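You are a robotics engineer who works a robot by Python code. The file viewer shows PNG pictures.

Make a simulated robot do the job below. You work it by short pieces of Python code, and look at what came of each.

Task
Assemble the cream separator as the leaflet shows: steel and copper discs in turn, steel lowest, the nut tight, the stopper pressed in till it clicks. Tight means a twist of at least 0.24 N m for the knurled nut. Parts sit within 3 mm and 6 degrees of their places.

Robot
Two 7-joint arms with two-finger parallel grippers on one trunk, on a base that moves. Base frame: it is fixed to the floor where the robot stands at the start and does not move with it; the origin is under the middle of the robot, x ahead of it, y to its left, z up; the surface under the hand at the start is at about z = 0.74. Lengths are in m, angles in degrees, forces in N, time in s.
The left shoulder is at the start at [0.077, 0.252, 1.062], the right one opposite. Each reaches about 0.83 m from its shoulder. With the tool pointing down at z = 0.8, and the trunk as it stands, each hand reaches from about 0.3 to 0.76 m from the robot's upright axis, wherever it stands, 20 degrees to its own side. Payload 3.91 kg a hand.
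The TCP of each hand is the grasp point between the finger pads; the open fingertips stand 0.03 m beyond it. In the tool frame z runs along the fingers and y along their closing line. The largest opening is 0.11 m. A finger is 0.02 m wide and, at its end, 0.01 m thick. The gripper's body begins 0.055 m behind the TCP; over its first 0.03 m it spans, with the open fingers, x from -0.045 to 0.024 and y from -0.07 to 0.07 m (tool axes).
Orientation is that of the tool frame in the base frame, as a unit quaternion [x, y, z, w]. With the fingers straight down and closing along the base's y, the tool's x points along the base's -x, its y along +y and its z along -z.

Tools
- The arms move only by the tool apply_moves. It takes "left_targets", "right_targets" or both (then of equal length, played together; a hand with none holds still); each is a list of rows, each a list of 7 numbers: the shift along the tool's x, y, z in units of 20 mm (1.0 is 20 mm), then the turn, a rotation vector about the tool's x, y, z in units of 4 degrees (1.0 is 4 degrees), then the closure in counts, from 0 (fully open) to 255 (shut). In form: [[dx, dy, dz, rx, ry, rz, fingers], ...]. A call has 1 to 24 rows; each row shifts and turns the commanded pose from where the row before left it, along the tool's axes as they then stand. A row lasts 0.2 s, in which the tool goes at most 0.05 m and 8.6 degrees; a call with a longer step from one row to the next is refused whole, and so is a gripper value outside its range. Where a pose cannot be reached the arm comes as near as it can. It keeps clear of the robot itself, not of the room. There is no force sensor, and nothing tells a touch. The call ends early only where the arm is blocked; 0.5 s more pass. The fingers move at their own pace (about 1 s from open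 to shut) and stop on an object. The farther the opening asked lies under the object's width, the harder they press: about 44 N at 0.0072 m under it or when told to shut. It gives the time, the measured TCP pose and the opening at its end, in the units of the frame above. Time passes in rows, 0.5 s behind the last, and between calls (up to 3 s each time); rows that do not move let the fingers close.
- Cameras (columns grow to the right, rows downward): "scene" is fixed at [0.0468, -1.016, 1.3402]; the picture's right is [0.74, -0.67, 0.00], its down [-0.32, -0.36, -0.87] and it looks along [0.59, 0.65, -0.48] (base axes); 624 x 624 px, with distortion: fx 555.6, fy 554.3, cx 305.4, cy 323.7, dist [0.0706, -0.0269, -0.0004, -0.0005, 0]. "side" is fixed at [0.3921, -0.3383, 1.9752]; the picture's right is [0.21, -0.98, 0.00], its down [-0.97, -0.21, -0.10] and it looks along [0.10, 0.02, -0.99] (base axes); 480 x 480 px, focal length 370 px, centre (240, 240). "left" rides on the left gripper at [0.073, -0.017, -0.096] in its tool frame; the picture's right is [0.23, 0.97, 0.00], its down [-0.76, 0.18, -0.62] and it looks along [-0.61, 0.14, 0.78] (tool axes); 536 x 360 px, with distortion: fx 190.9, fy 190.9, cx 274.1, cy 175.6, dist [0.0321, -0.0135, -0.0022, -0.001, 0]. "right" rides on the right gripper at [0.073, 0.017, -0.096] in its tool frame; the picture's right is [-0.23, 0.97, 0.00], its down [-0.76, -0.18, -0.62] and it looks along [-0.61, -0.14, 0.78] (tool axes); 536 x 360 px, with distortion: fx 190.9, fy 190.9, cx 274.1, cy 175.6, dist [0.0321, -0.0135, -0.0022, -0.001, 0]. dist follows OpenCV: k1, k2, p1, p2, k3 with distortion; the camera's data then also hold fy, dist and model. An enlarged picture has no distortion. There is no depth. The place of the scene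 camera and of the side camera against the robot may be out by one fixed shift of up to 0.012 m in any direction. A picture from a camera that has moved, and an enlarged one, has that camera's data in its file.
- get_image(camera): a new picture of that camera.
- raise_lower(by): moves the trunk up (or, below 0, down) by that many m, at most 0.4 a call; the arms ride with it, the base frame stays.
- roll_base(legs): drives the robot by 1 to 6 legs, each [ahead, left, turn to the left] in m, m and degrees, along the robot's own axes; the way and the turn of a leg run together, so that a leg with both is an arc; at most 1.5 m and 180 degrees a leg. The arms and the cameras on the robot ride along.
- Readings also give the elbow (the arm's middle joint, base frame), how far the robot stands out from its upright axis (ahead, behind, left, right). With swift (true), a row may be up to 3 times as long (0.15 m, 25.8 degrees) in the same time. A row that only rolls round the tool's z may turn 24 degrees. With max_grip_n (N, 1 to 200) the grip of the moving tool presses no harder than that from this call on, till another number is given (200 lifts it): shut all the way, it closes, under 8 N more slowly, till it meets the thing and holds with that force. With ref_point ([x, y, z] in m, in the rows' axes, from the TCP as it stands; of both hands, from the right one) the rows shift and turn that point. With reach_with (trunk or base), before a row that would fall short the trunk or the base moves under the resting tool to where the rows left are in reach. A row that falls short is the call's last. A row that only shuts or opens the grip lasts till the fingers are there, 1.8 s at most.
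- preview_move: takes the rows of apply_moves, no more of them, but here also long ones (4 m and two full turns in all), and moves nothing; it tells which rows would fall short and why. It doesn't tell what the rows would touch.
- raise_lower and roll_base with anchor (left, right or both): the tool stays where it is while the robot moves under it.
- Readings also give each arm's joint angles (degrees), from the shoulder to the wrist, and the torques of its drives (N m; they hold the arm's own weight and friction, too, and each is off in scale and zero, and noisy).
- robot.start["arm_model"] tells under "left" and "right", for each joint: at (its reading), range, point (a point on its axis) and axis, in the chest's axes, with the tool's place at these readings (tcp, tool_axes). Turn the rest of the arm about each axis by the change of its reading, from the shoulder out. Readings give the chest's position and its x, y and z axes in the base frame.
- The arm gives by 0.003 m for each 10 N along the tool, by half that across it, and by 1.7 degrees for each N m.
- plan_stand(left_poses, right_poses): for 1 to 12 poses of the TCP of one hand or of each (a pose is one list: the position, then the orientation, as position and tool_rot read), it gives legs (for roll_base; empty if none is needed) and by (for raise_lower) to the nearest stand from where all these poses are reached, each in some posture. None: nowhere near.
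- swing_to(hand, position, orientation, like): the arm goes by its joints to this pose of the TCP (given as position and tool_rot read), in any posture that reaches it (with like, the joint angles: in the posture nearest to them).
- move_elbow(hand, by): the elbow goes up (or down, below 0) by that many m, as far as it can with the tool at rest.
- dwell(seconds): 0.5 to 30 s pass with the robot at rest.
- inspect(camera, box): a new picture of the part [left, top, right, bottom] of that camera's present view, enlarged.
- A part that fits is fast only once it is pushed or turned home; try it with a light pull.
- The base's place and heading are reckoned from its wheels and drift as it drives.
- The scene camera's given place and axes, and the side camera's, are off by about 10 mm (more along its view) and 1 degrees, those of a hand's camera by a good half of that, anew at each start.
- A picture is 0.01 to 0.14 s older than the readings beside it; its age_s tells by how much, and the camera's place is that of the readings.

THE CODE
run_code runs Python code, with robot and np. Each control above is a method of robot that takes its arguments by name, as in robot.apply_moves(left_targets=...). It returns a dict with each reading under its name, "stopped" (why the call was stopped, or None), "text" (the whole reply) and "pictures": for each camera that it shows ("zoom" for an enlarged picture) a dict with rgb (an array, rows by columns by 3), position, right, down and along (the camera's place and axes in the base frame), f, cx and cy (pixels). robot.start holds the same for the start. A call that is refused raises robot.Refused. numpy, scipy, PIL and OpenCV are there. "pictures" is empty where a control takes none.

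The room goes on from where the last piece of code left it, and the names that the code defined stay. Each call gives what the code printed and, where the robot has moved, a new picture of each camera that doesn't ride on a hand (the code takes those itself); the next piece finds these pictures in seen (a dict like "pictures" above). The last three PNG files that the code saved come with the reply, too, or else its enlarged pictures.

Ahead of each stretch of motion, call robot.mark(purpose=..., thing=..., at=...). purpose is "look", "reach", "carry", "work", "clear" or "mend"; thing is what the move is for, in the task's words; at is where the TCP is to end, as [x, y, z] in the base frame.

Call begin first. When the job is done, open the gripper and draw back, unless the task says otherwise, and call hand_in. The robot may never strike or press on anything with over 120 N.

Request:
begin()

```text
The code runs in /workdir/runs/start0.
t: 0.0
left_position: [0.5263, 0.0786, 1.1054]
left_tool_rot: [-0.001, 1.0, 0.0, 0.0]
left_grip_width: 0.1099
left_joint angles: [144.7, 18.1, -82.2, 78.3, -71.2, 108.1, -115.2]
left_joint torques: [17.71, 0.63, 4.69, -2.34, 0.31, 0.28, 0.18]
left_elbow: [0.3763, 0.3261, 1.1887]
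right_position: [0.3827, -0.3211, 1.0615]
right_tool_rot: [0.0, 1.0, 0.0, 0.0]
right_grip_width: 0.1101
right_joint angles: [21.7, 125.6, 30.6, 121.7, 128.3, -84.9, 43.0]
right_joint torques: [8.62, 9.07, 6.1, -5.27, 0.05, 0.05, 0.06]
right_elbow: [0.1388, -0.5118, 1.2615]
trunk travel left (down, up): [-0.325, 0.189]
robot x, y, heading: [0.0024, 0.0035, -0.2]
stands out: [0.575, 0.311, 0.398, 0.595]
chest position: [0.061, -0.0002, 1.0733]
chest axes: [[0.8457, 0.0, -0.5337], [0.0, 1.0, 0.0], [0.5337, 0.0, 0.8457]]
at 0 s; pictures: scene, side
```

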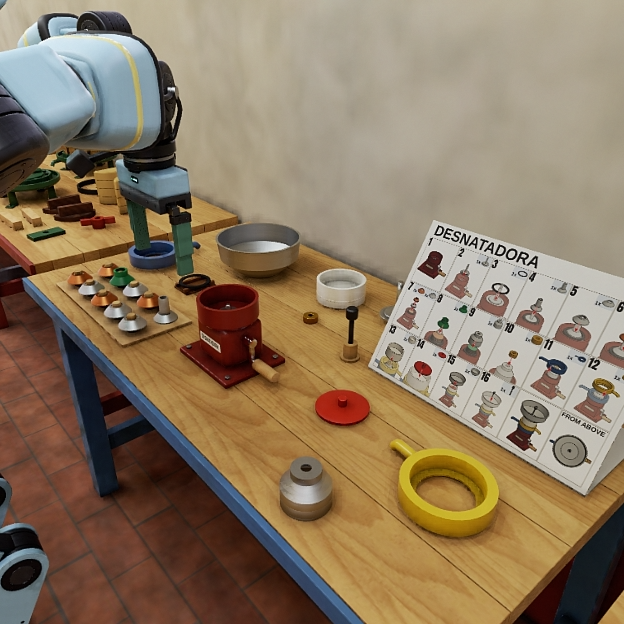

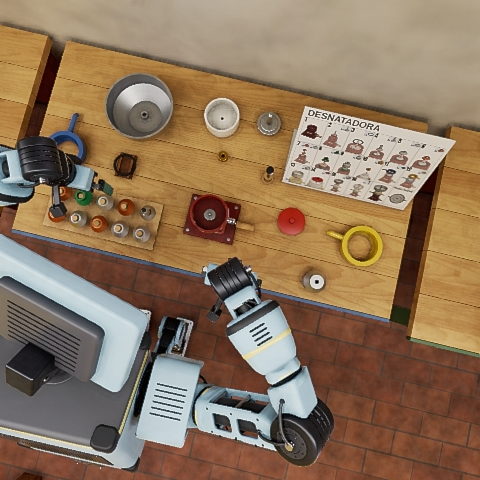

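```python
from PIL import Image
import cv2
def sv(p,name):
    Image.fromarray(np.asarray(p['rgb']).astype(np.uint8)).save(name)
def zoom(cam,box,name=None):
    r=robot.inspect(camera=cam,box=box)
    p=r['pictures']['zoom']
    if name: sv(p,name)
    return p
p=zoom('scene',[365,210,624,500],'a.png')
print(p['rgb'].shape,{k:v for k,v in p.items() if k!='rgb'})
p=zoom('side',[275,90,465,225],'b.png')
print(robot.start.keys())
print(robot.start['arm_model'])
print({k:v for k,v in robot.start['pictures']['scene'].items() if k!='rgb'})
print({k:v for k,v in robot.start['pictures']['side'].items() if k!='rgb'})
```

```text
(624, 624, 3) {'position': array([ 0.0468, -1.016 ,  1.3402]), 'right': array([ 0.7423, -0.67  ,  0.    ]), 'down': array([-0.3248, -0.3599, -0.8746]), 'along': array([ 0.586 ,  0.6493, -0.4848]), 'f': 1199.8, 'cx': -64.3, 'cy': 245.0, 'age_s': 0.05}
dict_keys(['stopped', 'text', 't', 'left_position', 'left_tool_rot', 'left_grip_width', 'left_joint angles', 'left_joint torques', 'left_elbow', 'right_position', 'right_tool_rot', 'right_grip_width', 'right_joint angles', 'right_joint torques', 'right_elbow', 'trunk travel left (down, up)', 'robot x, y, heading', 'stands out', 'chest position', 'chest axes', 'pictures', 'arm_model'])
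{'left': {'at': [144.72, 18.11, -82.24, 78.35, -71.18, 108.1, -115.21], 'range': [[-66.0, 170.0], [-23.0, 147.0], [-147.0, 147.0], [2.0, 144.0], [-164.0, 164.0], [-115.0, 115.0], [-172.0, 172.0]], 'point': [[0.02, 0.182, 0.0], [0.02, 0.252, 0.0], [0.0748, 0.283, 0.0775], [0.2047, 0.3272, 0.2681], [0.2379, 0.2575, 0.336], [0.2749, 0.078, 0.4361], [0.3043, 0.078, 0.3896]], 'axis': [[0.0, -1.0, 0.0], [-0.8163, 0.0, 0.5776], [-0.549, -0.3108, -0.7759], [0.8331, -0.1283, -0.5381], [-0.1772, 0.8596, -0.4793], [0.7648, 0.4268, 0.4827], [-0.5338, 0.0002, 0.8456]], 'slides': [False, False, False, False, False, False, False], 'tcp': [0.3763, 0.0779, 0.2755], 'tool_axes': [[-0.8456, -0.0009, -0.5338], [-0.0007, 1.0, -0.0006], [0.5338, -0.0002, -0.8456]]}, 'right': {'at': [21.68, 125.6, 30.58, 121.67, 128.32, -84.89, 43.0], 'range': [[-66.0, 170.0], [-23.0, 147.0], [-147.0, 147.0], [2.0, 144.0], [-164.0, 164.0], [-115.0, 115.0], [-172.0, 172.0]], 'point': [[0.02, -0.182, 0.0], [0.02, -0.252, 0.0], [-0.0015, -0.3332, 0.054], [-0.0321, -0.5137, 0.2011], [0.0378, -0.4631, 0.2568], [0.1765, -0.3212, 0.3224], [0.2058, -0.3212, 0.2759]], 'axis': [[0.0, -1.0, 0.0], [-0.9293, 0.0, -0.3693], [-0.215, -0.8131, 0.541], [-0.7313, 0.5012, 0.4626], [0.6638, 0.6789, 0.3138], [0.5765, -0.7317, 0.3637], [0.5337, 0.0001, -0.8457]], 'slides': [False, False, False, False, False, False, False], 'tcp': [0.2779, -0.3212, 0.1617], 'tool_axes': [[-0.8457, 0.0006, -0.5337], [0.0004, 1.0, 0.0004], [0.5337, 0.0001, -0.8457]]}}
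{'position': array([ 0.0468, -1.016 ,  1.3402]), 'right': array([ 0.7423, -0.67  ,  0.    ]), 'down': array([-0.3248, -0.3599, -0.8746]), 'along': array([ 0.586 ,  0.6493, -0.4848]), 'f': 555.6, 'cx': 305.4, 'cy': 323.7, 'fy': 554.3, 'dist': array([ 0.0706, -0.0269, -0.0004, -0.0005,  0.    ]), 'model': 'radial', 'age_s': 0.05}
{'position': array([ 0.3921, -0.3383,  1.9752]), 'right': array([ 0.2118, -0.9773,  0.    ]), 'down': array([-0.9724, -0.2107, -0.0997]), 'along': array([ 0.0975,  0.0211, -0.995 ]), 'f': 369.7, 'cx': 240.0, 'cy': 240.0, 'age_s': 0.045}
at 0 s; pictures: a.png, b.png
```

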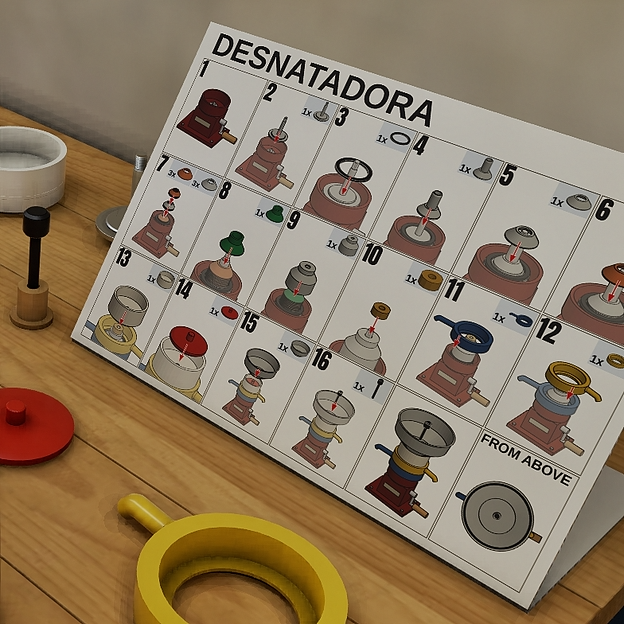

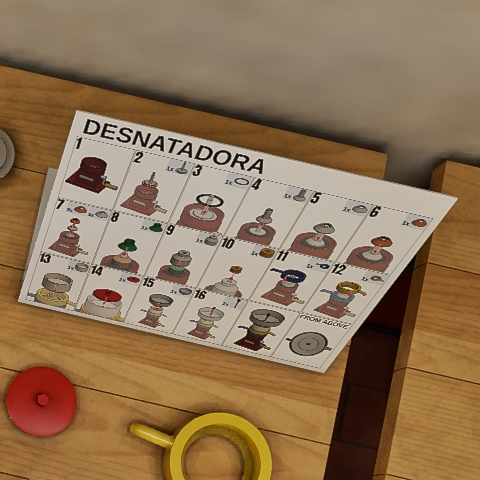

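```python
zoom('scene',[400,235,504,339],'a.png')
zoom('scene',[480,260,584,364],'b.png')
zoom('scene',[370,280,474,384],'c.png')
```

```text
at 0 s; pictures: a.png, b.png, c.png
```

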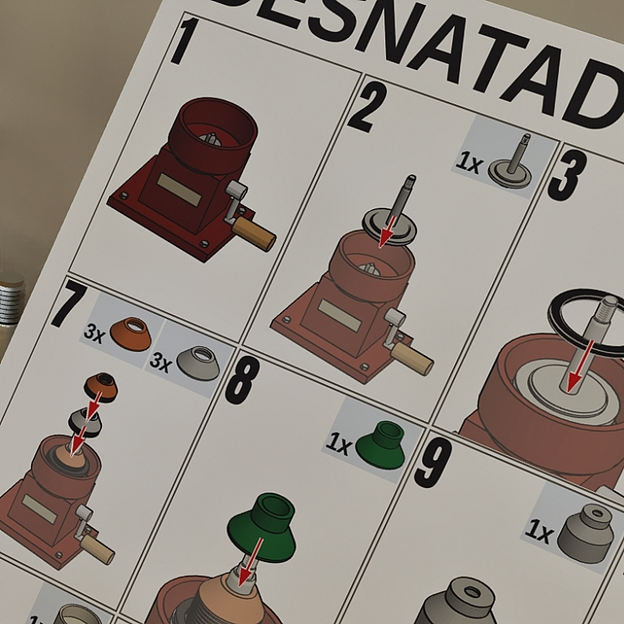

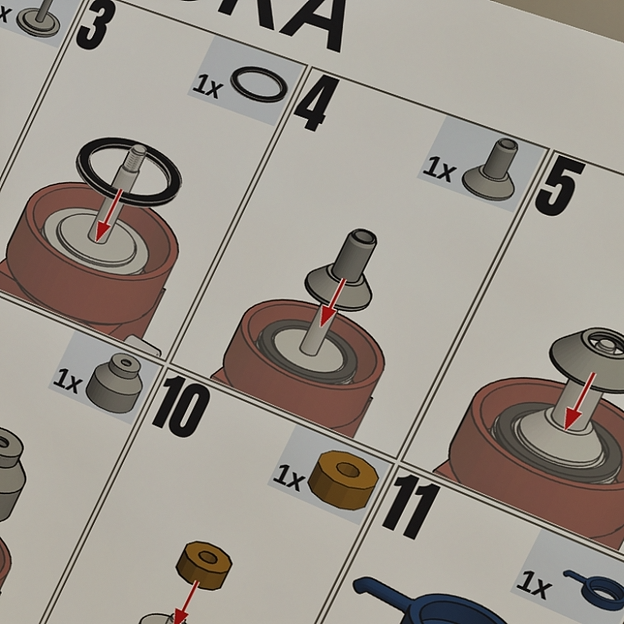

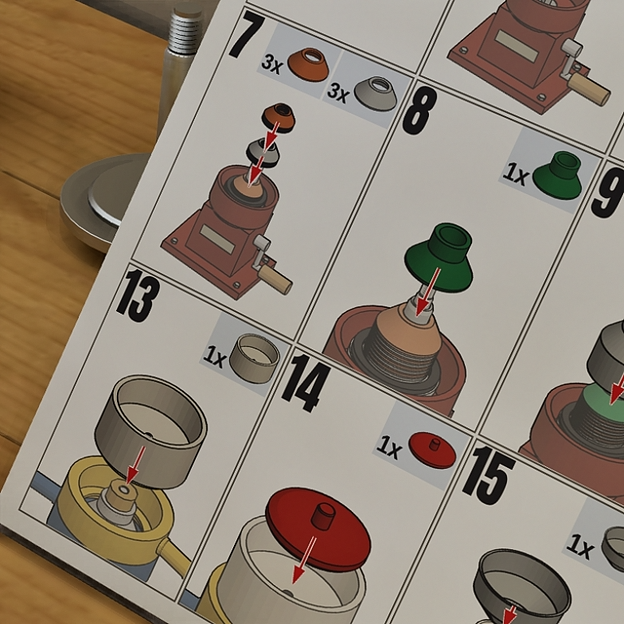

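```python
zoom('scene',[430,325,534,429],'a.png')
zoom('scene',[520,290,624,394],'b.png')
zoom('scene',[500,380,604,484],'c.png')
```

```text
at 0 s; pictures: a.png, b.png, c.png
```

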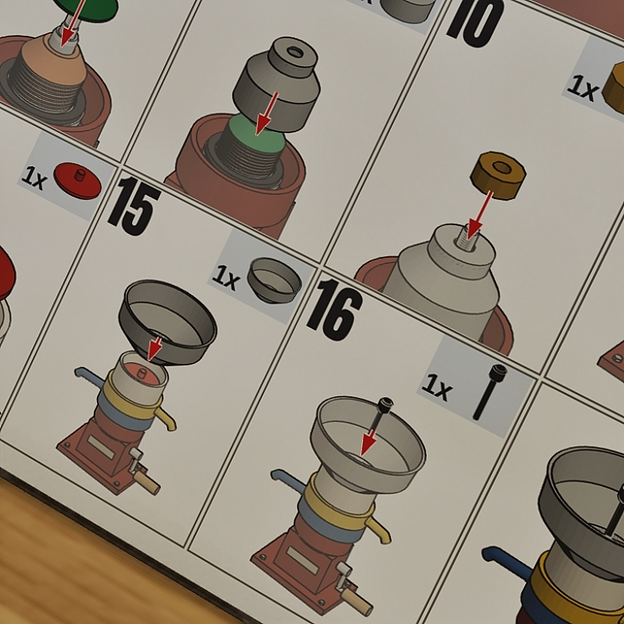

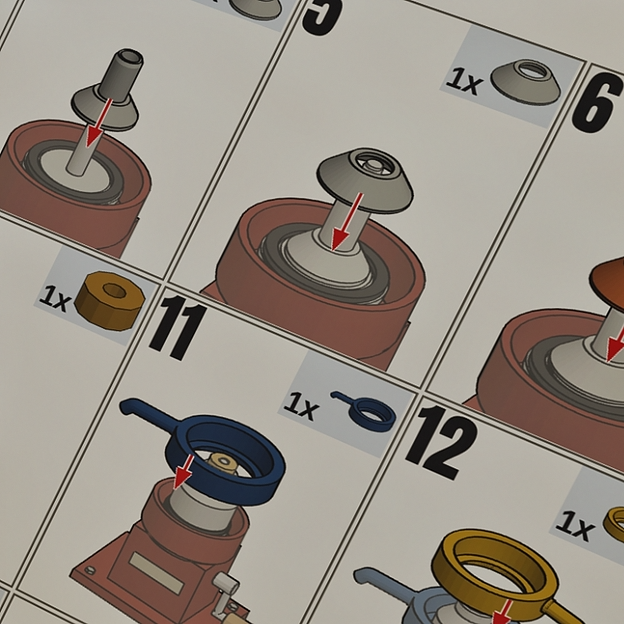

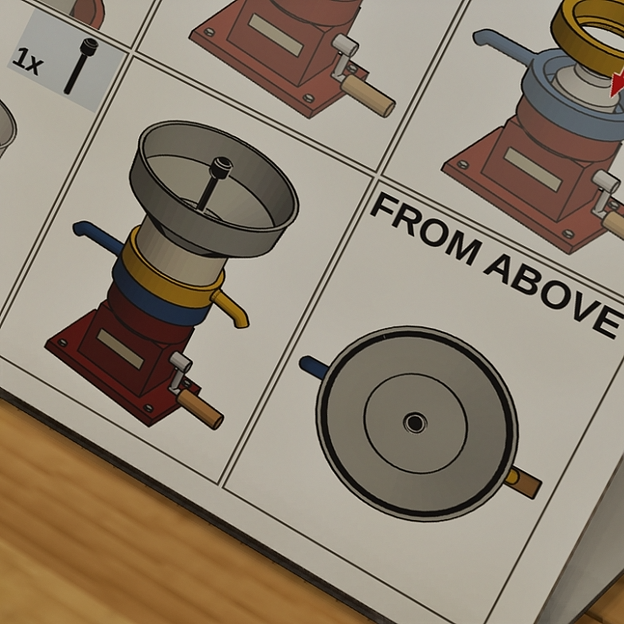

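```python
zoom('scene',[55,225,215,385],'a.png')
zoom('scene',[170,260,300,390],'b.png')
zoom('scene',[280,250,410,380],'c.png')
```

```text
at 0 s; pictures: a.png, b.png, c.png
```

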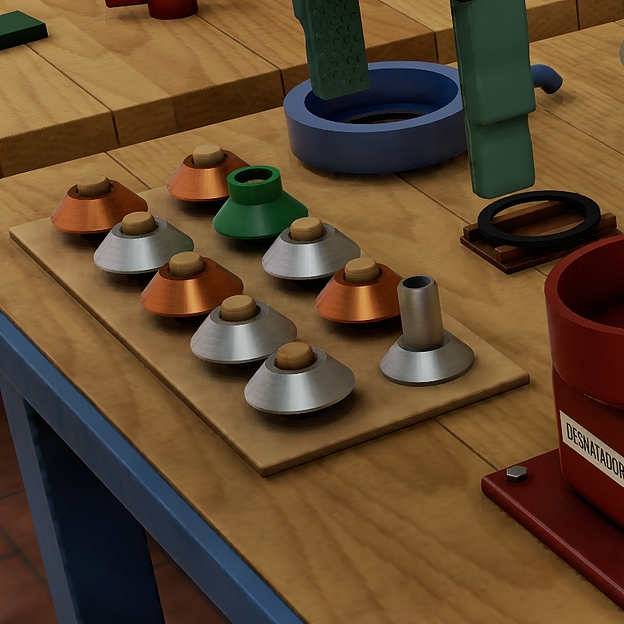

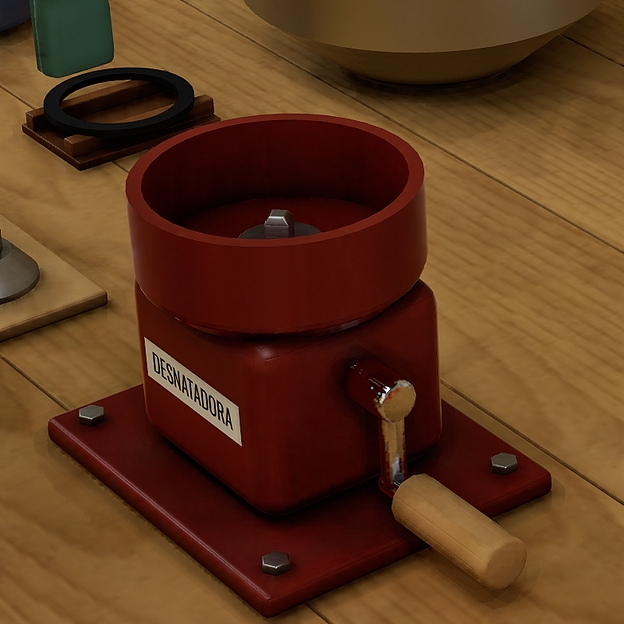

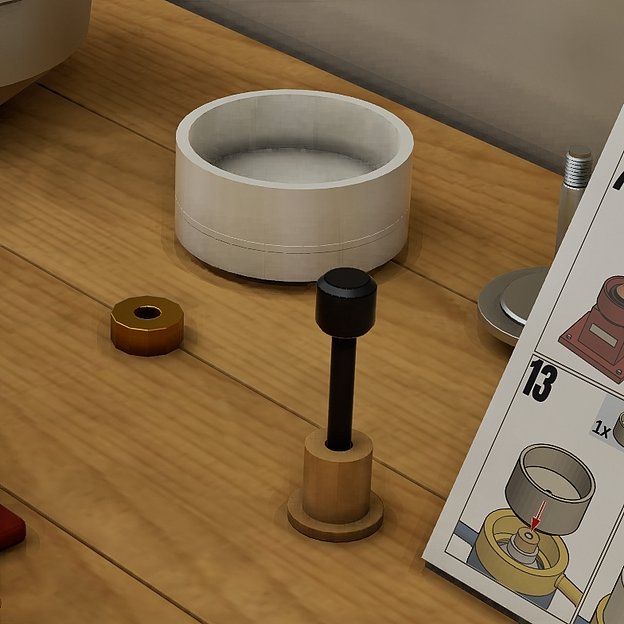

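```python
zoom('side',[40,130,170,260],'a.png')
zoom('side',[175,175,260,260],'b.png')
zoom('side',[195,90,295,190],'c.png')
```

```text
at 0 s; pictures: a.png, b.png, c.png
```

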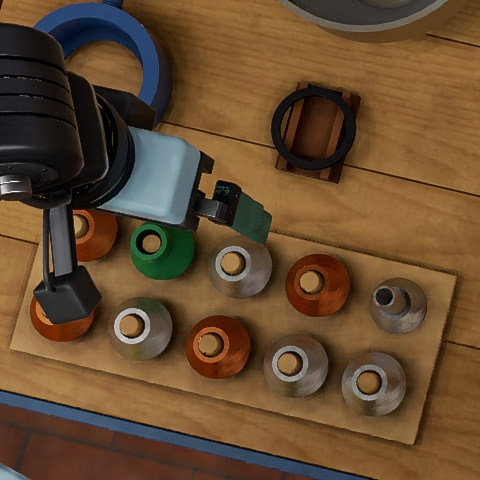

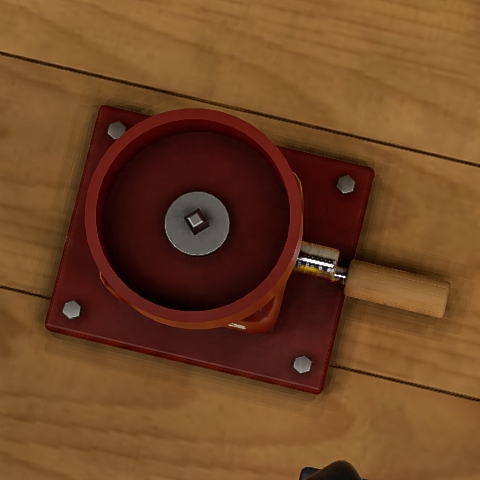

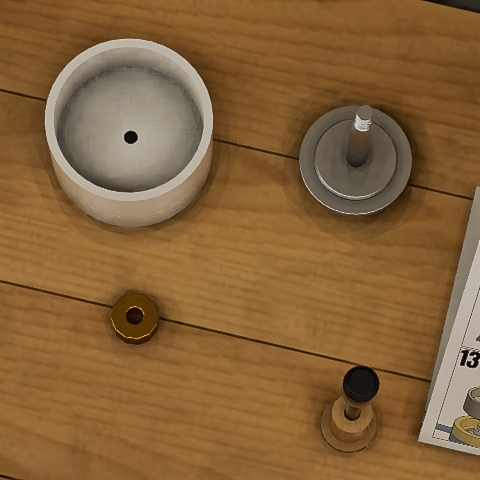

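```python
zoom('side',[265,195,395,325],'a.png')
zoom('side',[35,65,185,215],'b.png')
zoom('scene',[270,380,510,560],'c.png')
```

```text
at 0 s; pictures: a.png, b.png, c.png
```

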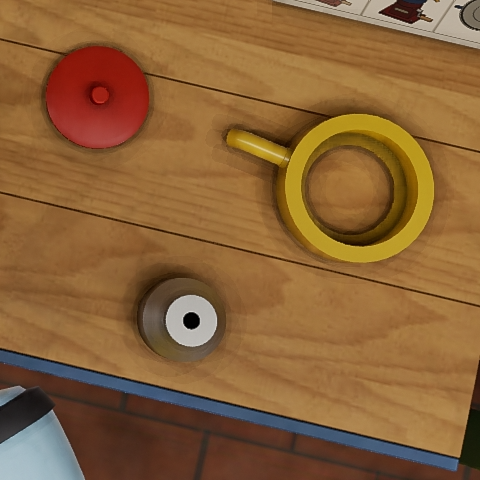

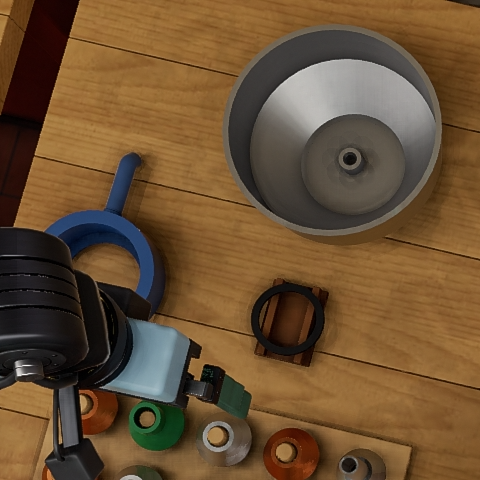

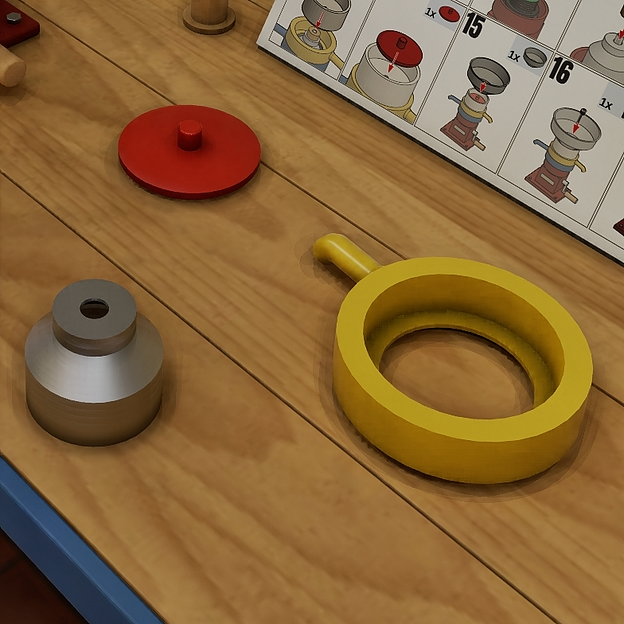

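```python
zoom('side',[245,100,293,148],'a.png')
zoom('side',[190,195,230,235],'b.png')
zoom('scene',[205,200,315,310],'c.png')
```

```text
at 0 s; pictures: a.png, b.png, c.png
```

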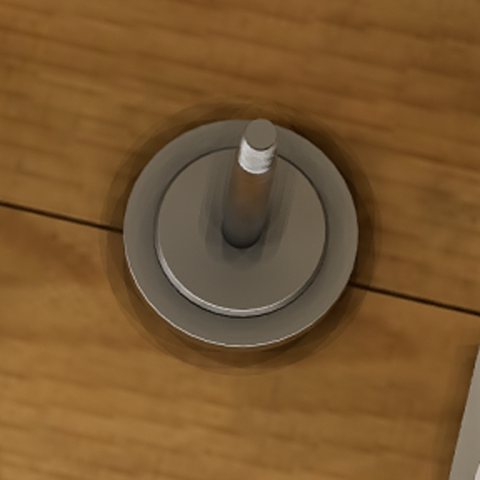

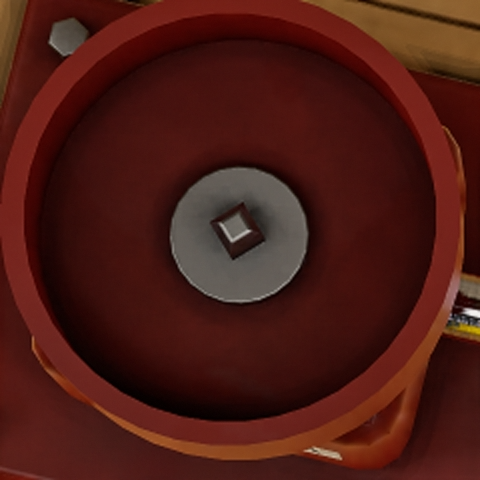

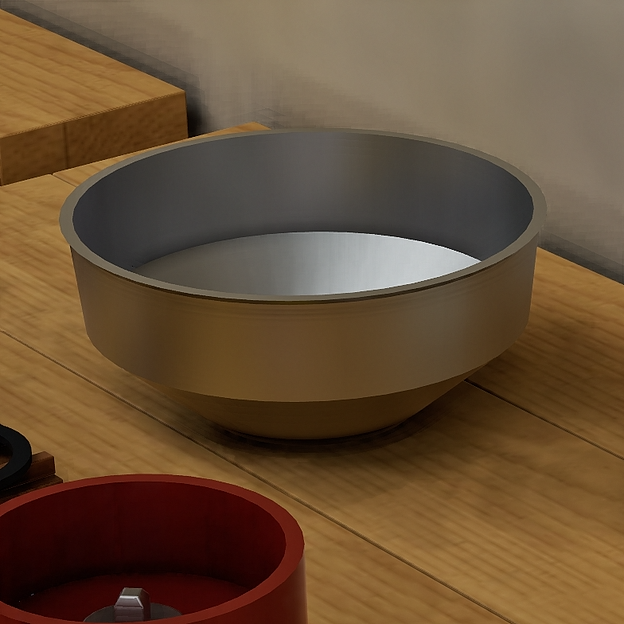

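```python
L0=robot.get_image(camera='left')['pictures']['left']
R0=robot.get_image(camera='right')['pictures']['right']
sv(L0,'a.png');sv(R0,'b.png')
print({k:v for k,v in L0.items() if k!='rgb'})
print({k:v for k,v in R0.items() if k!='rgb'})
```

```text
{'position': array([0.451 , 0.0607, 1.2016]), 'right': array([-0.2282,  0.9736, -0.0016]), 'down': array([0.7614, 0.1795, 0.623 ]), 'along': array([ 0.6068,  0.1409, -0.7823]), 'f': 190.9, 'cx': 274.1, 'cy': 175.6, 'fy': 190.9, 'dist': array([ 0.0321, -0.0135, -0.0022, -0.001 ,  0.    ]), 'model': 'radial', 'age_s': 0.036}
{'position': array([ 0.3081, -0.3053,  1.1577]), 'right': array([ 2.269e-01,  9.739e-01, -2.000e-04]), 'down': array([ 0.7625, -0.1775,  0.6221]), 'along': array([ 0.6058, -0.1413, -0.7829]), 'f': 190.9, 'cx': 274.1, 'cy': 175.6, 'fy': 190.9, 'dist': array([ 0.0321, -0.0135, -0.0022, -0.001 ,  0.    ]), 'model': 'radial', 'age_s': 0.052}
at 0 s; pictures: a.png, b.png
```

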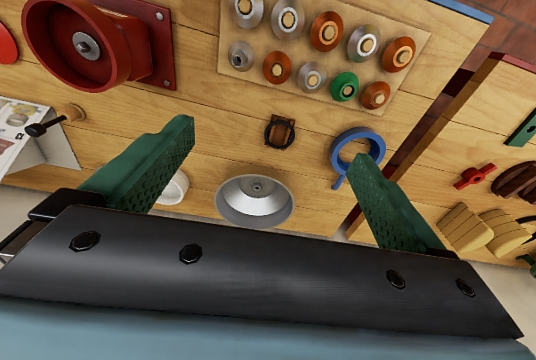

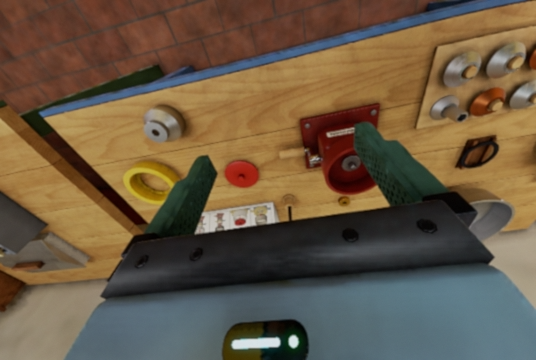

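```python
from scipy.spatial.transform import Rotation as Rot
from scipy.optimize import least_squares
Z={}
def zz(key,cam,box,name=None):
    p=zoom(cam,box,name); p['cam']=cam; Z[key]=p; print(key,p['rgb'].shape,p['f'],p['cx'],p['cy']); return p
zz('L1','left',[10,0,200,128],'a.png')
zz('L2','left',[210,0,440,154],'b.png')
zz('R1','right',[210,90,420,230],'c.png')
```

```text
L1 (357, 536, 3) 525.1 732.9 483.9
L2 (357, 536, 3) 450.1 150.2 405.6
R1 (357, 536, 3) 490.5 164.5 217.6
at 0 s; pictures: a.png, b.png, c.png
```

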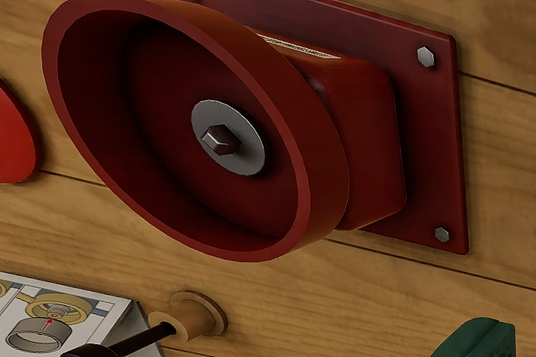

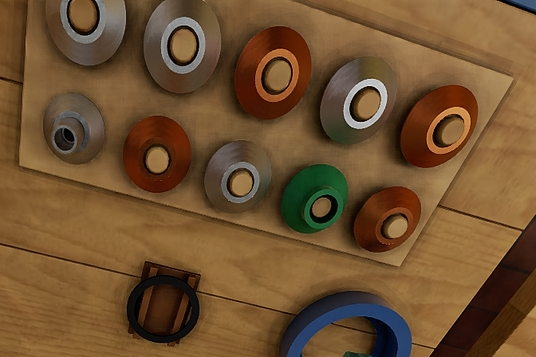

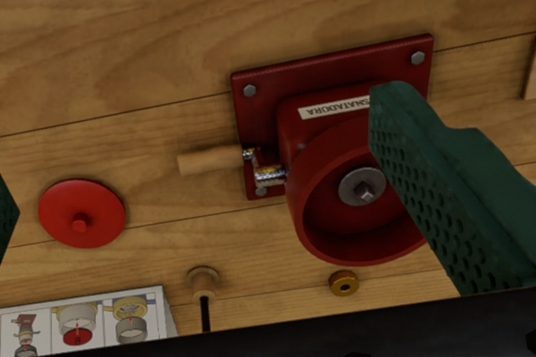

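```python
zz('S1','scene',[55,225,215,385])
zz('S2','scene',[170,260,300,390])
zz('S3','scene',[280,250,410,380])
zz('S4','scene',[270,380,510,560])
zz('S5','scene',[205,200,315,310])
zz('T1','side',[40,130,170,260])
zz('T2','side',[175,175,260,260])
zz('T3','side',[195,90,295,190])
zz('T4','side',[265,195,395,325])
zz('T5','side',[35,65,185,215])
zz('T6','side',[245,100,293,148])
zz('T7','side',[190,195,230,235])
zz('R2','right',[110,80,260,220],'a.png')
zz('R3','right',[400,20,536,180],'b.png')
zz('L3','left',[200,100,400,240],'c.png')
```

```text
S1 (624, 624, 3) 2170.0 970.0 384.5
S2 (624, 624, 3) 2663.4 647.9 305.5
S3 (624, 624, 3) 2665.0 122.4 353.6
S4 (624, 624, 3) 1455.8 92.5 -68.2
S5 (624, 624, 3) 3156.2 569.1 701.5
T1 (480, 480, 3) 1365.2 738.5 406.2
T2 (480, 480, 3) 2087.9 367.1 367.1
T3 (480, 480, 3) 1774.7 216.0 720.0
T4 (480, 480, 3) 1365.2 -92.3 166.2
T5 (480, 480, 3) 1183.2 656.0 560.0
T6 (480, 480, 3) 3697.4 -50.0 1400.0
T7 (480, 480, 3) 4436.8 600.0 540.0
R2 (357, 536, 3) 490.8 492.9 243.2
R3 (357, 536, 3) 424.8 -117.4 345.7
L3 (357, 536, 3) 489.5 202.3 192.4
at 0 s; pictures: a.png, b.png, c.png
```

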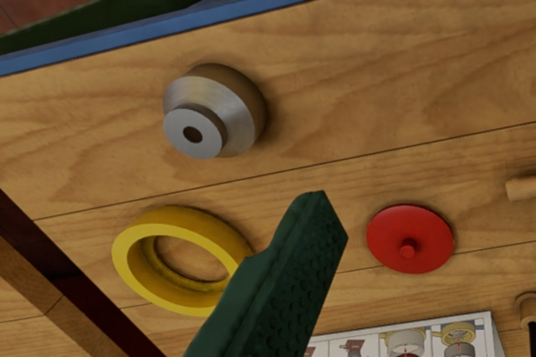

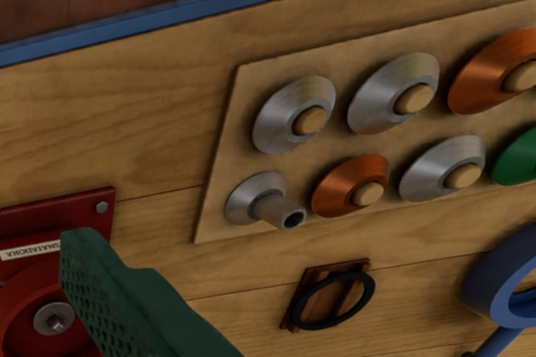

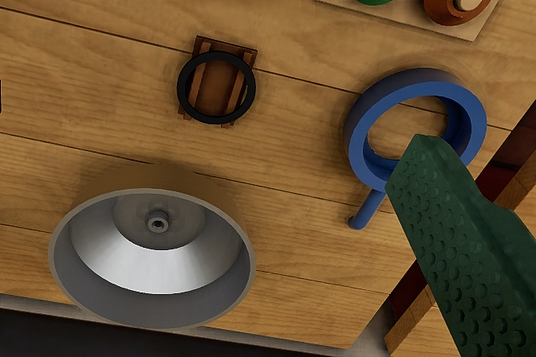

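```python
np.set_printoptions(precision=4,suppress=True,linewidth=160)
def Rm(q): return Rot.from_quat(q).as_matrix()
def camR(p):
    M=np.array([p['right'],p['down'],p['along']]).T
    U,_,Vt=np.linalg.svd(M); return U@Vt
def norm_xy(p,uv):
    uv=np.atleast_2d(np.array(uv,float))
    if 'dist' in p and p.get('dist') is not None:
        K=np.array([[p['f'],0,p['cx']],[0,p.get('fy',p['f']),p['cy']],[0,0,1]])
        return cv2.undistortPoints((uv)[:,None,:],K,np.array(p['dist'],float))[:,0,:]
    return (uv-np.array([p['cx'],p['cy']]))/p['f']
CORR={c:np.zeros(6) for c in ['scene','side','left','right']}
def pose(p,corr=None):
    c=(corr or CORR)[p['cam']]
    R=camR(p); return R@Rot.from_rotvec(c[3:6]).as_matrix(), np.array(p['position'])+R@c[:3]
def proj(p,X,corr=None):
    R,t=pose(p,corr); Xc=(np.atleast_2d(X)-t)@R
    xy=Xc[:,:2]/Xc[:,2:3]
    if p.get('dist') is not None:
        k1,k2,p1,p2,k3=p['dist']; x,y=xy[:,0],xy[:,1]; r2=x*x+y*y; s=1+k1*r2+k2*r2**2+k3*r2**3
        xd=x*s+2*p1*x*y+p2*(r2+2*x*x); yd=y*s+p1*(r2+2*y*y)+2*p2*x*y
        return np.stack([xd*p['f']+p['cx'],yd*p.get('fy',p['f'])+p['cy']],1)
    return xy*p['f']+np.array([p['cx'],p['cy']])
def ray(p,uv):
    R,t=pose(p); xy=norm_xy(p,uv)[0]; d=R@np.array([xy[0],xy[1],1]); return t,d/np.linalg.norm(d)
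def onz(p,uv,z):
    t,d=ray(p,uv); return t+d*(z-t[2])/d[2]
def tri(obs):
    A=np.zeros((3,3));b=np.zeros(3)
    for k,uv in obs:
        t,d=ray(Z[k],uv); M=np.eye(3)-np.outer(d,d); A+=M;b+=M@t
    return np.linalg.solve(A,b)
OBS={
'bA':[('S2',(91,412)),('T2',(71,309)),('L1',(426,56)),('R1',(418,58)),('R3',(101,207))],
'bB':[('S2',(275,560)),('T2',(302,364)),('R1',(249,90))],
'bC':[('S2',(504,461)),('T2',(346,184)),('R1',(261,191))],
'bD':[('T2',(117,130)),('L1',(441,235))],
'tip':[('S2',(279,213)),('T7',(235,228)),('L1',(209,140)),('R1',(367,196)),('R3',(56,326))],
'dist':[('S1',(418,283)),('T1',(383,296)),('L2',(64,138)),('R3',(293,219))],
'n1':[('S1',(294,350)),('T1',(368,382)),('L2',(82,13)),('R3',(313,121))],
'n2':[('S1',(237,302)),('T1',(288,363)),('L2',(182,44)),('R3',(417,99))],
'n3':[('S1',(186,259)),('T1',(209,344)),('L2',(279,76))],
'n4':[('S1',(137,217)),('T1',(130,325)),('L2',(368,103))],
'n5':[('S1',(93,182)),('L2',(453,131))],
'f2':[('S1',(361,265)),('T1',(310,281)),('L2',(157,160)),('R3',(371,194))],
'f3':[('S1',(307,223)),('T1',(231,262)),('L2',(241,184)),('R3',(465,177))],
'f5':[('S1',(207,151)),('L2',(397,227))],
'nut':[('S3',(147,312)),('T3',(135,316)),('R1',(345,287))],
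'hood':[('S4',(94,308)),('T4',(191,320)),('R2',(192,134))],
'float':[('S4',(189,127)),('T4',(100,95)),('R2',(407,252)),('R1',(79,226))],
'spin':[('S3',(579,153)),('T6',(260,133))],
'stop':[('S3',(347,278)),('T3',(361,382))],
'tank':[('T5',(350,159)),('L3',(157,225))],
}
cams=['scene','side','left','right']
def BA(OBS,extra=None,verbose=True):
    names=list(OBS); X0=np.array([tri(OBS[n]) for n in names])
    def unpack(x): return {c:x[6*i:6*i+6] for i,c in enumerate(cams)}, x[24:].reshape(-1,3)
    def res(x):
        corr,X=unpack(x); r=[]
        for n,P in zip(names,X):
            for k,uv in OBS[n]: r+=list((proj(Z[k],P,corr)[0]-np.array(uv))/1.2)
        for c in cams:
            s=(0.008,np.radians(0.7)) if c in('scene','side') else (0.004,np.radians(0.4))
            r+=list(corr[c][:3]/s[0])+list(corr[c][3:]/s[1])
        if extra: r+=list(extra(corr,dict(zip(names,X))))
        return np.array(r)
    s=least_squares(res,np.concatenate([np.concatenate([CORR[c] for c in cams]),X0.ravel()]),x_scale=0.001,loss='soft_l1',f_scale=2)
    corr,X=unpack(s.x); P=dict(zip(names,X))
    if verbose:
        for c in cams: print(c,corr[c][:3]*1000,np.degrees(corr[c][3:]))
        for n in names: print(n,P[n],[ (k,tuple(np.round(proj(Z[k],P[n],corr)[0]-uv,1))) for k,uv in OBS[n]])
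    return corr,P
np.set_printoptions(legacy='1.25')
def ex(corr,P):
    r=[]
    zb=np.mean([P[n][2] for n in ['bA','bB','bC','bD']]); r+=[(P[n][2]-zb)/0.0005 for n in ['bA','bB','bC','bD']]
    g=['n1','n2','n3','n4','n5','f2','f3','f5']; zb=np.mean([P[n][2] for n in g]); r+=[(P[n][2]-zb)/0.0005 for n in g]
    return r
corr,P=BA(OBS,ex); CORR.update(corr)
```

```text
scene [-5.9673 -3.2839  6.3262] [-0.0849 -0.8793 -0.7507]
side [ 4.0856 -2.3834 -5.0919] [-0.5697 -0.2438 -0.2812]
left [-0.3957 -0.4226  7.1065] [-0.1927 -0.288   0.0248]
right [-2.5257 -0.6043 -5.4732] [-0.0275  0.0116 -0.0608]
bA [ 0.4972 -0.1356  0.7579] [('S2', (0.3, -0.0)), ('T2', (0.1, 0.0)), ('L1', (0.0, 0.5)), ('R1', (-0.6, -1.1)), ('R3', (0.6, -0.5))]
bB [ 0.4948 -0.2759  0.7576] [('S2', (0.1, -0.5)), ('T2', (0.2, 0.4)), ('R1', (0.0, -0.0))]
bC [ 0.6051 -0.2776  0.7577] [('S2', (-0.0, -0.2)), ('T2', (-0.1, 0.1)), ('R1', (-0.4, -0.0))]
bD [ 0.6076 -0.1379  0.7579] [('T2', (0.5, -0.3)), ('L1', (0.7, -0.6))]
tip [ 0.5503 -0.2077  0.8615] [('S2', (-0.4, 0.8)), ('T7', (0.0, -0.3)), ('L1', (-0.4, -0.1)), ('R1', (-0.5, 0.0)), ('R3', (1.6, 1.0))]
dist [0.5245 0.0084 0.8029] [('S1', (-0.6, -0.4)), ('T1', (1.3, 0.4)), ('L2', (0.5, 0.8)), ('R3', (-0.3, -0.3))]
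n1 [0.4493 0.0095 0.7866] [('S1', (0.2, -0.7)), ('T1', (-0.6, -0.3)), ('L2', (-0.3, -0.6)), ('R3', (-0.2, 0.0))]
n2 [0.4501 0.0814 0.7869] [('S1', (0.6, 0.4)), ('T1', (0.4, 0.3)), ('L2', (0.6, 0.0)), ('R3', (0.1, -0.3))]
n3 [0.4517 0.1547 0.7867] [('S1', (-0.0, -0.3)), ('T1', (-0.5, -0.3)), ('L2', (-0.5, -0.4))]
n4 [0.4524 0.2271 0.787 ] [('S1', (0.1, 1.2)), ('T1', (-0.6, 0.3)), ('L2', (-0.1, 0.5))]
n5 [0.4538 0.3005 0.7866] [('S1', (-0.6, -1.0)), ('L2', (-0.7, -0.0))]
f2 [0.5252 0.081  0.7868] [('S1', (-0.2, -0.2)), ('T1', (-0.3, 0.2)), ('L2', (0.2, -0.1)), ('R3', (-0.6, 0.3))]
f3 [0.527  0.1533 0.7869] [('S1', (0.1, 0.9)), ('T1', (0.2, -0.2)), ('L2', (-0.0, 0.1)), ('R3', (0.6, 0.2))]
f5 [0.5286 0.2993 0.7868] [('S1', (0.2, 0.0)), ('L2', (0.2, -0.2))]
nut [ 0.7688 -0.1954  0.7579] [('S3', (-0.3, 0.3)), ('T3', (-0.1, -0.1)), ('R1', (-0.2, 1.1))]
hood [ 0.4206 -0.5806  0.8009] [('S4', (0.1, -0.0)), ('T4', (0.0, 0.4)), ('R2', (0.2, 0.1))]
float [ 0.6009 -0.4681  0.7661] [('S4', (0.0, -0.1)), ('T4', (-0.0, -0.2)), ('R2', (0.1, -0.4)), ('R1', (-0.3, 0.0))]
spin [ 0.9119 -0.3239  0.8411] [('S3', (0.4, -0.1)), ('T6', (-0.3, 0.2))]
stop [ 0.7282 -0.3598  0.8545] [('S3', (-0.1, 0.0)), ('T3', (0.2, -0.1))]
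tank [0.8459 0.0947 0.7728] [('T5', (0.0, 0.0)), ('L3', (0.0, 0.0))]
at 0 s; pictures: none, as the robot has not moved
```

```python
from scipy import ndimage as ndi
def circ(c,r,n=90,a0=0,a1=360):
    a=np.radians(np.linspace(a0,a1,n,endpoint=(a1-a0)<360)); return np.array(c)+r*np.stack([np.cos(a),np.sin(a),0*a],1)
def pxdist(p,c,r,pts):
    U=proj(p,circ(c,r,720)); pts=np.atleast_2d(np.array(pts,float)); out=[]
    for q in pts:
        i=np.argmin(((U-q)**2).sum(1)); t=U[(i+1)%720]-U[i-1]; t/=np.linalg.norm(t)+1e-12
        out.append((q-U[i])@np.array([t[1],-t[0]]))
    return np.array(out)
def fitc(obs,x0,fix=(),v=True):
    x0=np.array(x0,float); fr=[i for i in range(4) if i not in fix]
    def full(y): x=x0.copy(); x[fr]=y; return x
    def res(y):
        x=full(y); return np.concatenate([pxdist(Z[k] if isinstance(k,str) else k,x[:3],x[3],pts) for k,pts in obs])
    s=least_squares(res,x0[fr],x_scale=0.001,diff_step=1e-4,loss='soft_l1'); x=full(s.x)
    if v: print(x,'rms',np.sqrt(np.mean(res(s.x)**2)).round(2))
    return x
def overlay(p,circles=(),name='a.png',pts=(),scale=1,lines=()):
    p=Z[p] if isinstance(p,str) else p
    im=np.ascontiguousarray(np.asarray(p['rgb']).astype(np.uint8)); 
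    if scale!=1: im=cv2.resize(im,None,fx=scale,fy=scale,interpolation=cv2.INTER_CUBIC)
    cols=[(0,255,0),(0,255,255),(255,0,255),(255,255,0),(80,160,255),(255,255,255)]
    for i,c in enumerate(circles):
        for u in proj(p,circ(c[:3],c[3],48)):
            u=(u+0.5)*scale-0.5
            if np.all(np.abs(u)<5000): cv2.circle(im,(int(round(u[0]*16)),int(round(u[1]*16))),14,cols[i%6],-1,cv2.LINE_AA,4)
    for i,X in enumerate(pts):
        u=(proj(p,X)[0]+0.5)*scale-0.5
        if np.all(np.abs(u)<5000): cv2.drawMarker(im,(int(round(u[0])),int(round(u[1]))),cols[i%6],cv2.MARKER_CROSS,9,1)
    for i,(A,B) in enumerate(lines):
        u=(proj(p,np.array([A,B]))+0.5)*scale-0.5
        cv2.line(im,tuple(int(round(t*16)) for t in u[0]),tuple(int(round(t*16)) for t in u[1]),cols[i%6],1,cv2.LINE_AA,4)
    Image.fromarray(im).save(name)
H=P['tip'][:2].copy()
print('housing outer'); ho=fitc([('S2',[(126,190),(424,168),(275,114),(275,247)]),('T2',[(85,214),(303,214),(194,108),(194,322)]),('L1',[(42,45),(245,262),(311,205)])],[*H,0.885,0.056])
print('housing inner'); hi=fitc([('S2',[(140,187),(410,170),(275,121),(275,238)]),('T2',[(97,214),(292,214),(194,119),(194,312)])],[*H,0.885,0.05])
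print('collar'); hc=fitc([('T7',[(170,235),(308,235),(239,167),(239,303)]),('L1',[(191,125),(266,150),(216,99),(242,175)])],[*H,0.85,0.017])
print('bowlbase outer'); bo=fitc([('T6',[(123,235),(358,235),(240,346),(200,127)]),('S3',[(478,304),(510,272),(500,332)])],[*P['spin'][:2],0.76,0.038])
print('bowlbase inner'); bi=fitc([('T6',[(158,230),(324,230),(240,311),(215,151)]),('S3',[(501,298),(520,277),(520,319)])],[*P['spin'][:2],0.765,0.028])
print('ring outer'); ro=fitc([('T1',[(271,128),(356,128),(313,86),(313,170)]),('S2',[(44,105),(194,93),(120,68)]),('L3',[(177,88),(256,88),(216,51),(216,124)])],[0.69,0.11,0.76,0.038])
print('ring inner'); ri=fitc([('T1',[(281,128),(345,128),(313,96),(313,160)]),('S2',[(60,102),(178,94),(120,122)]),('L3',[(186,88),(246,88),(216,116)])],[0.69,0.11,0.76,0.03])
overlay('S2',[ho,hi,hc,ro,ri],'a.png',scale=1.5); overlay('T1',[ro,ri],'b.png',scale=2); overlay('S3',[bo,bi],'c.png',scale=1.5)
```

```text
housing outer
[ 0.5508 -0.2074  0.877   0.0578] rms 0.94
housing inner
[ 0.5501 -0.2084  0.8781  0.0521] rms 0.66
collar
[ 0.5506 -0.2075  0.8477  0.0178] rms 0.68
bowlbase outer
[ 0.9116 -0.3236  0.7632  0.0398] rms 0.67
bowlbase inner
[ 0.9113 -0.3233  0.7667  0.0285] rms 0.74
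ring outer
[0.6662 0.1214 0.7621 0.0386] rms 0.51
ring inner
[0.6661 0.1213 0.7623 0.0298] rms 0.5
at 0 s; pictures: a.png, b.png, c.png
```

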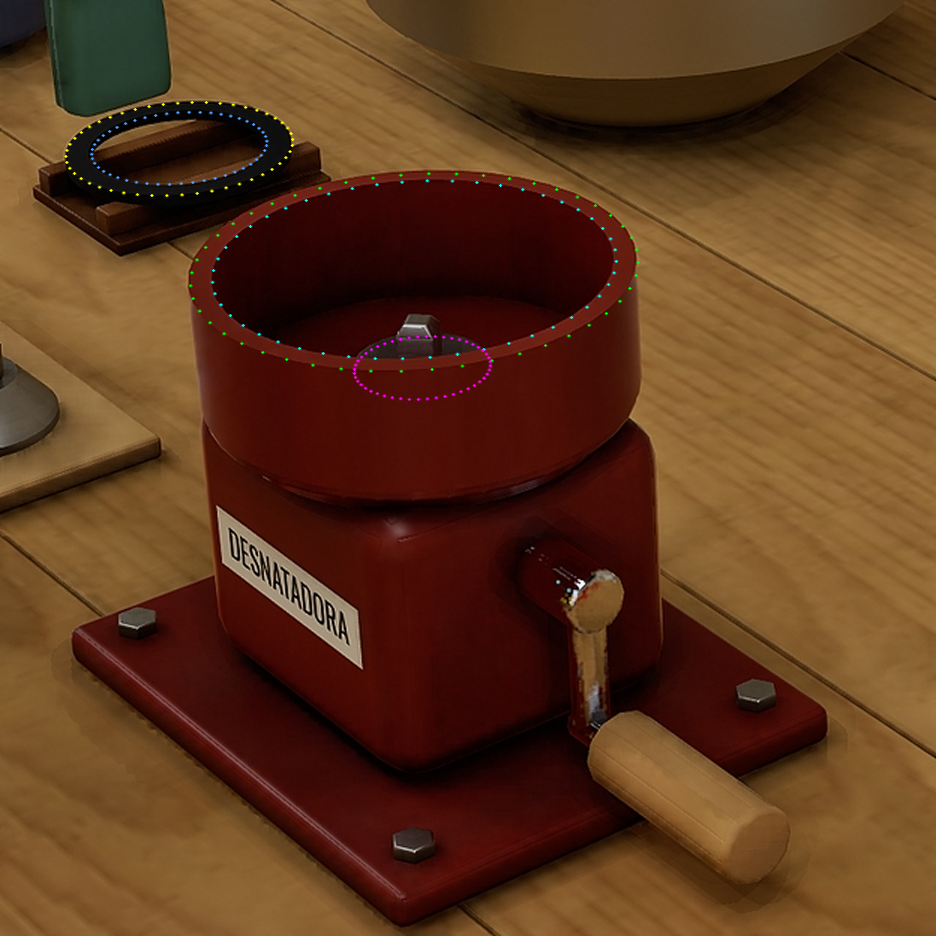

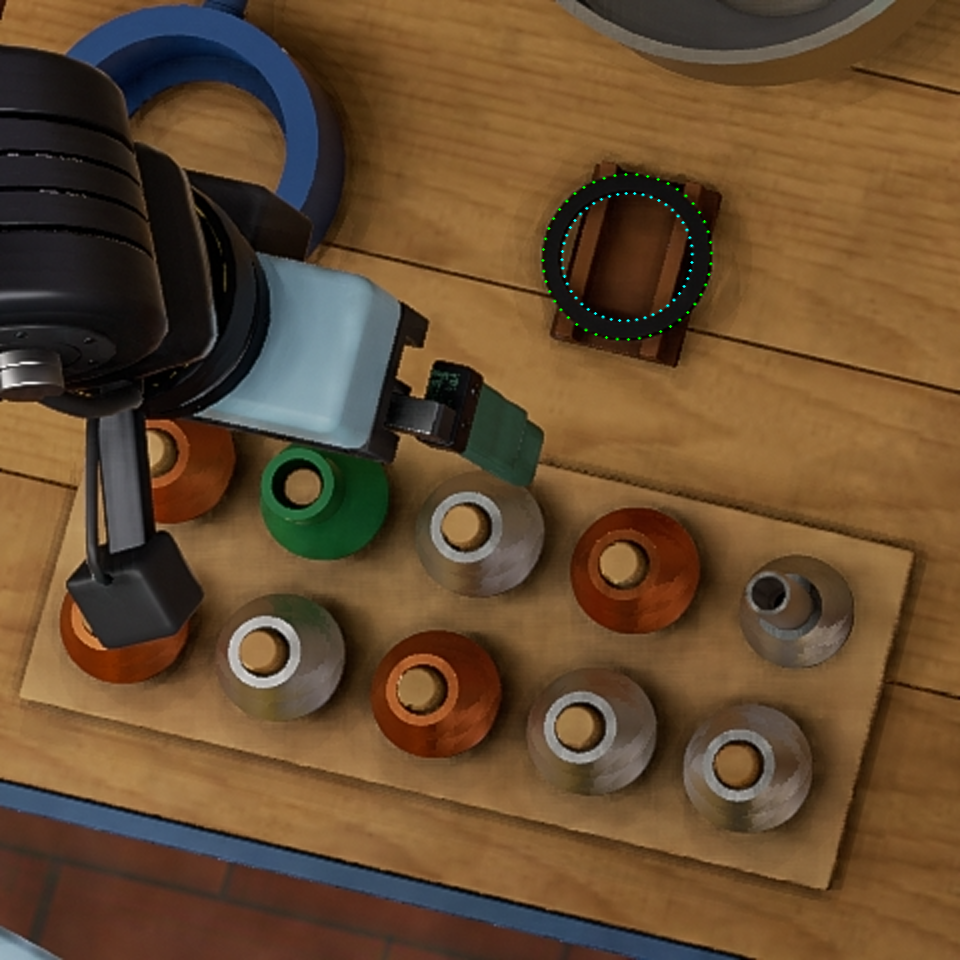

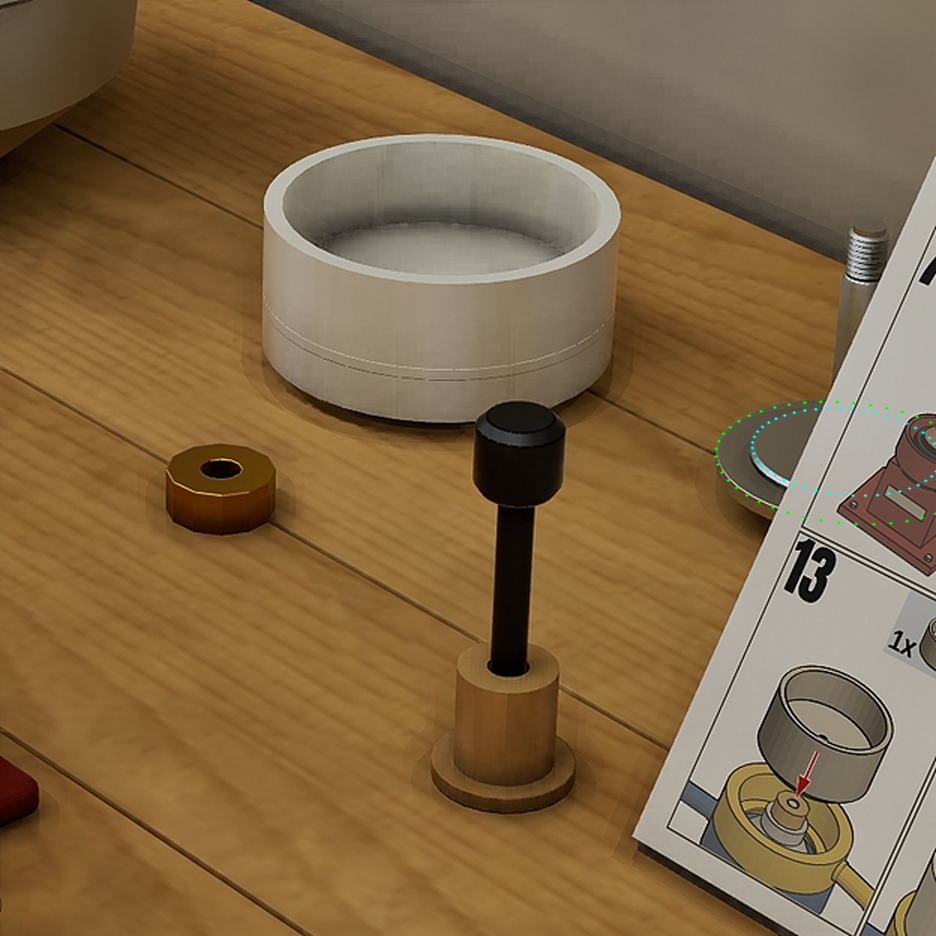

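```python
zz('S6','scene',[110,285,190,345],'a.png')
zz('S7','scene',[270,450,345,525],'b.png')
zz('S8','scene',[100,235,215,305],'c.png')
```

```text
S6 (624, 624, 3) 4405.0 1535.4 380.6
S7 (624, 624, 3) 4639.8 294.5 -1050.2
S8 (624, 624, 3) 3056.6 1119.0 606.5
at 0 s; pictures: a.png, b.png, c.png
```

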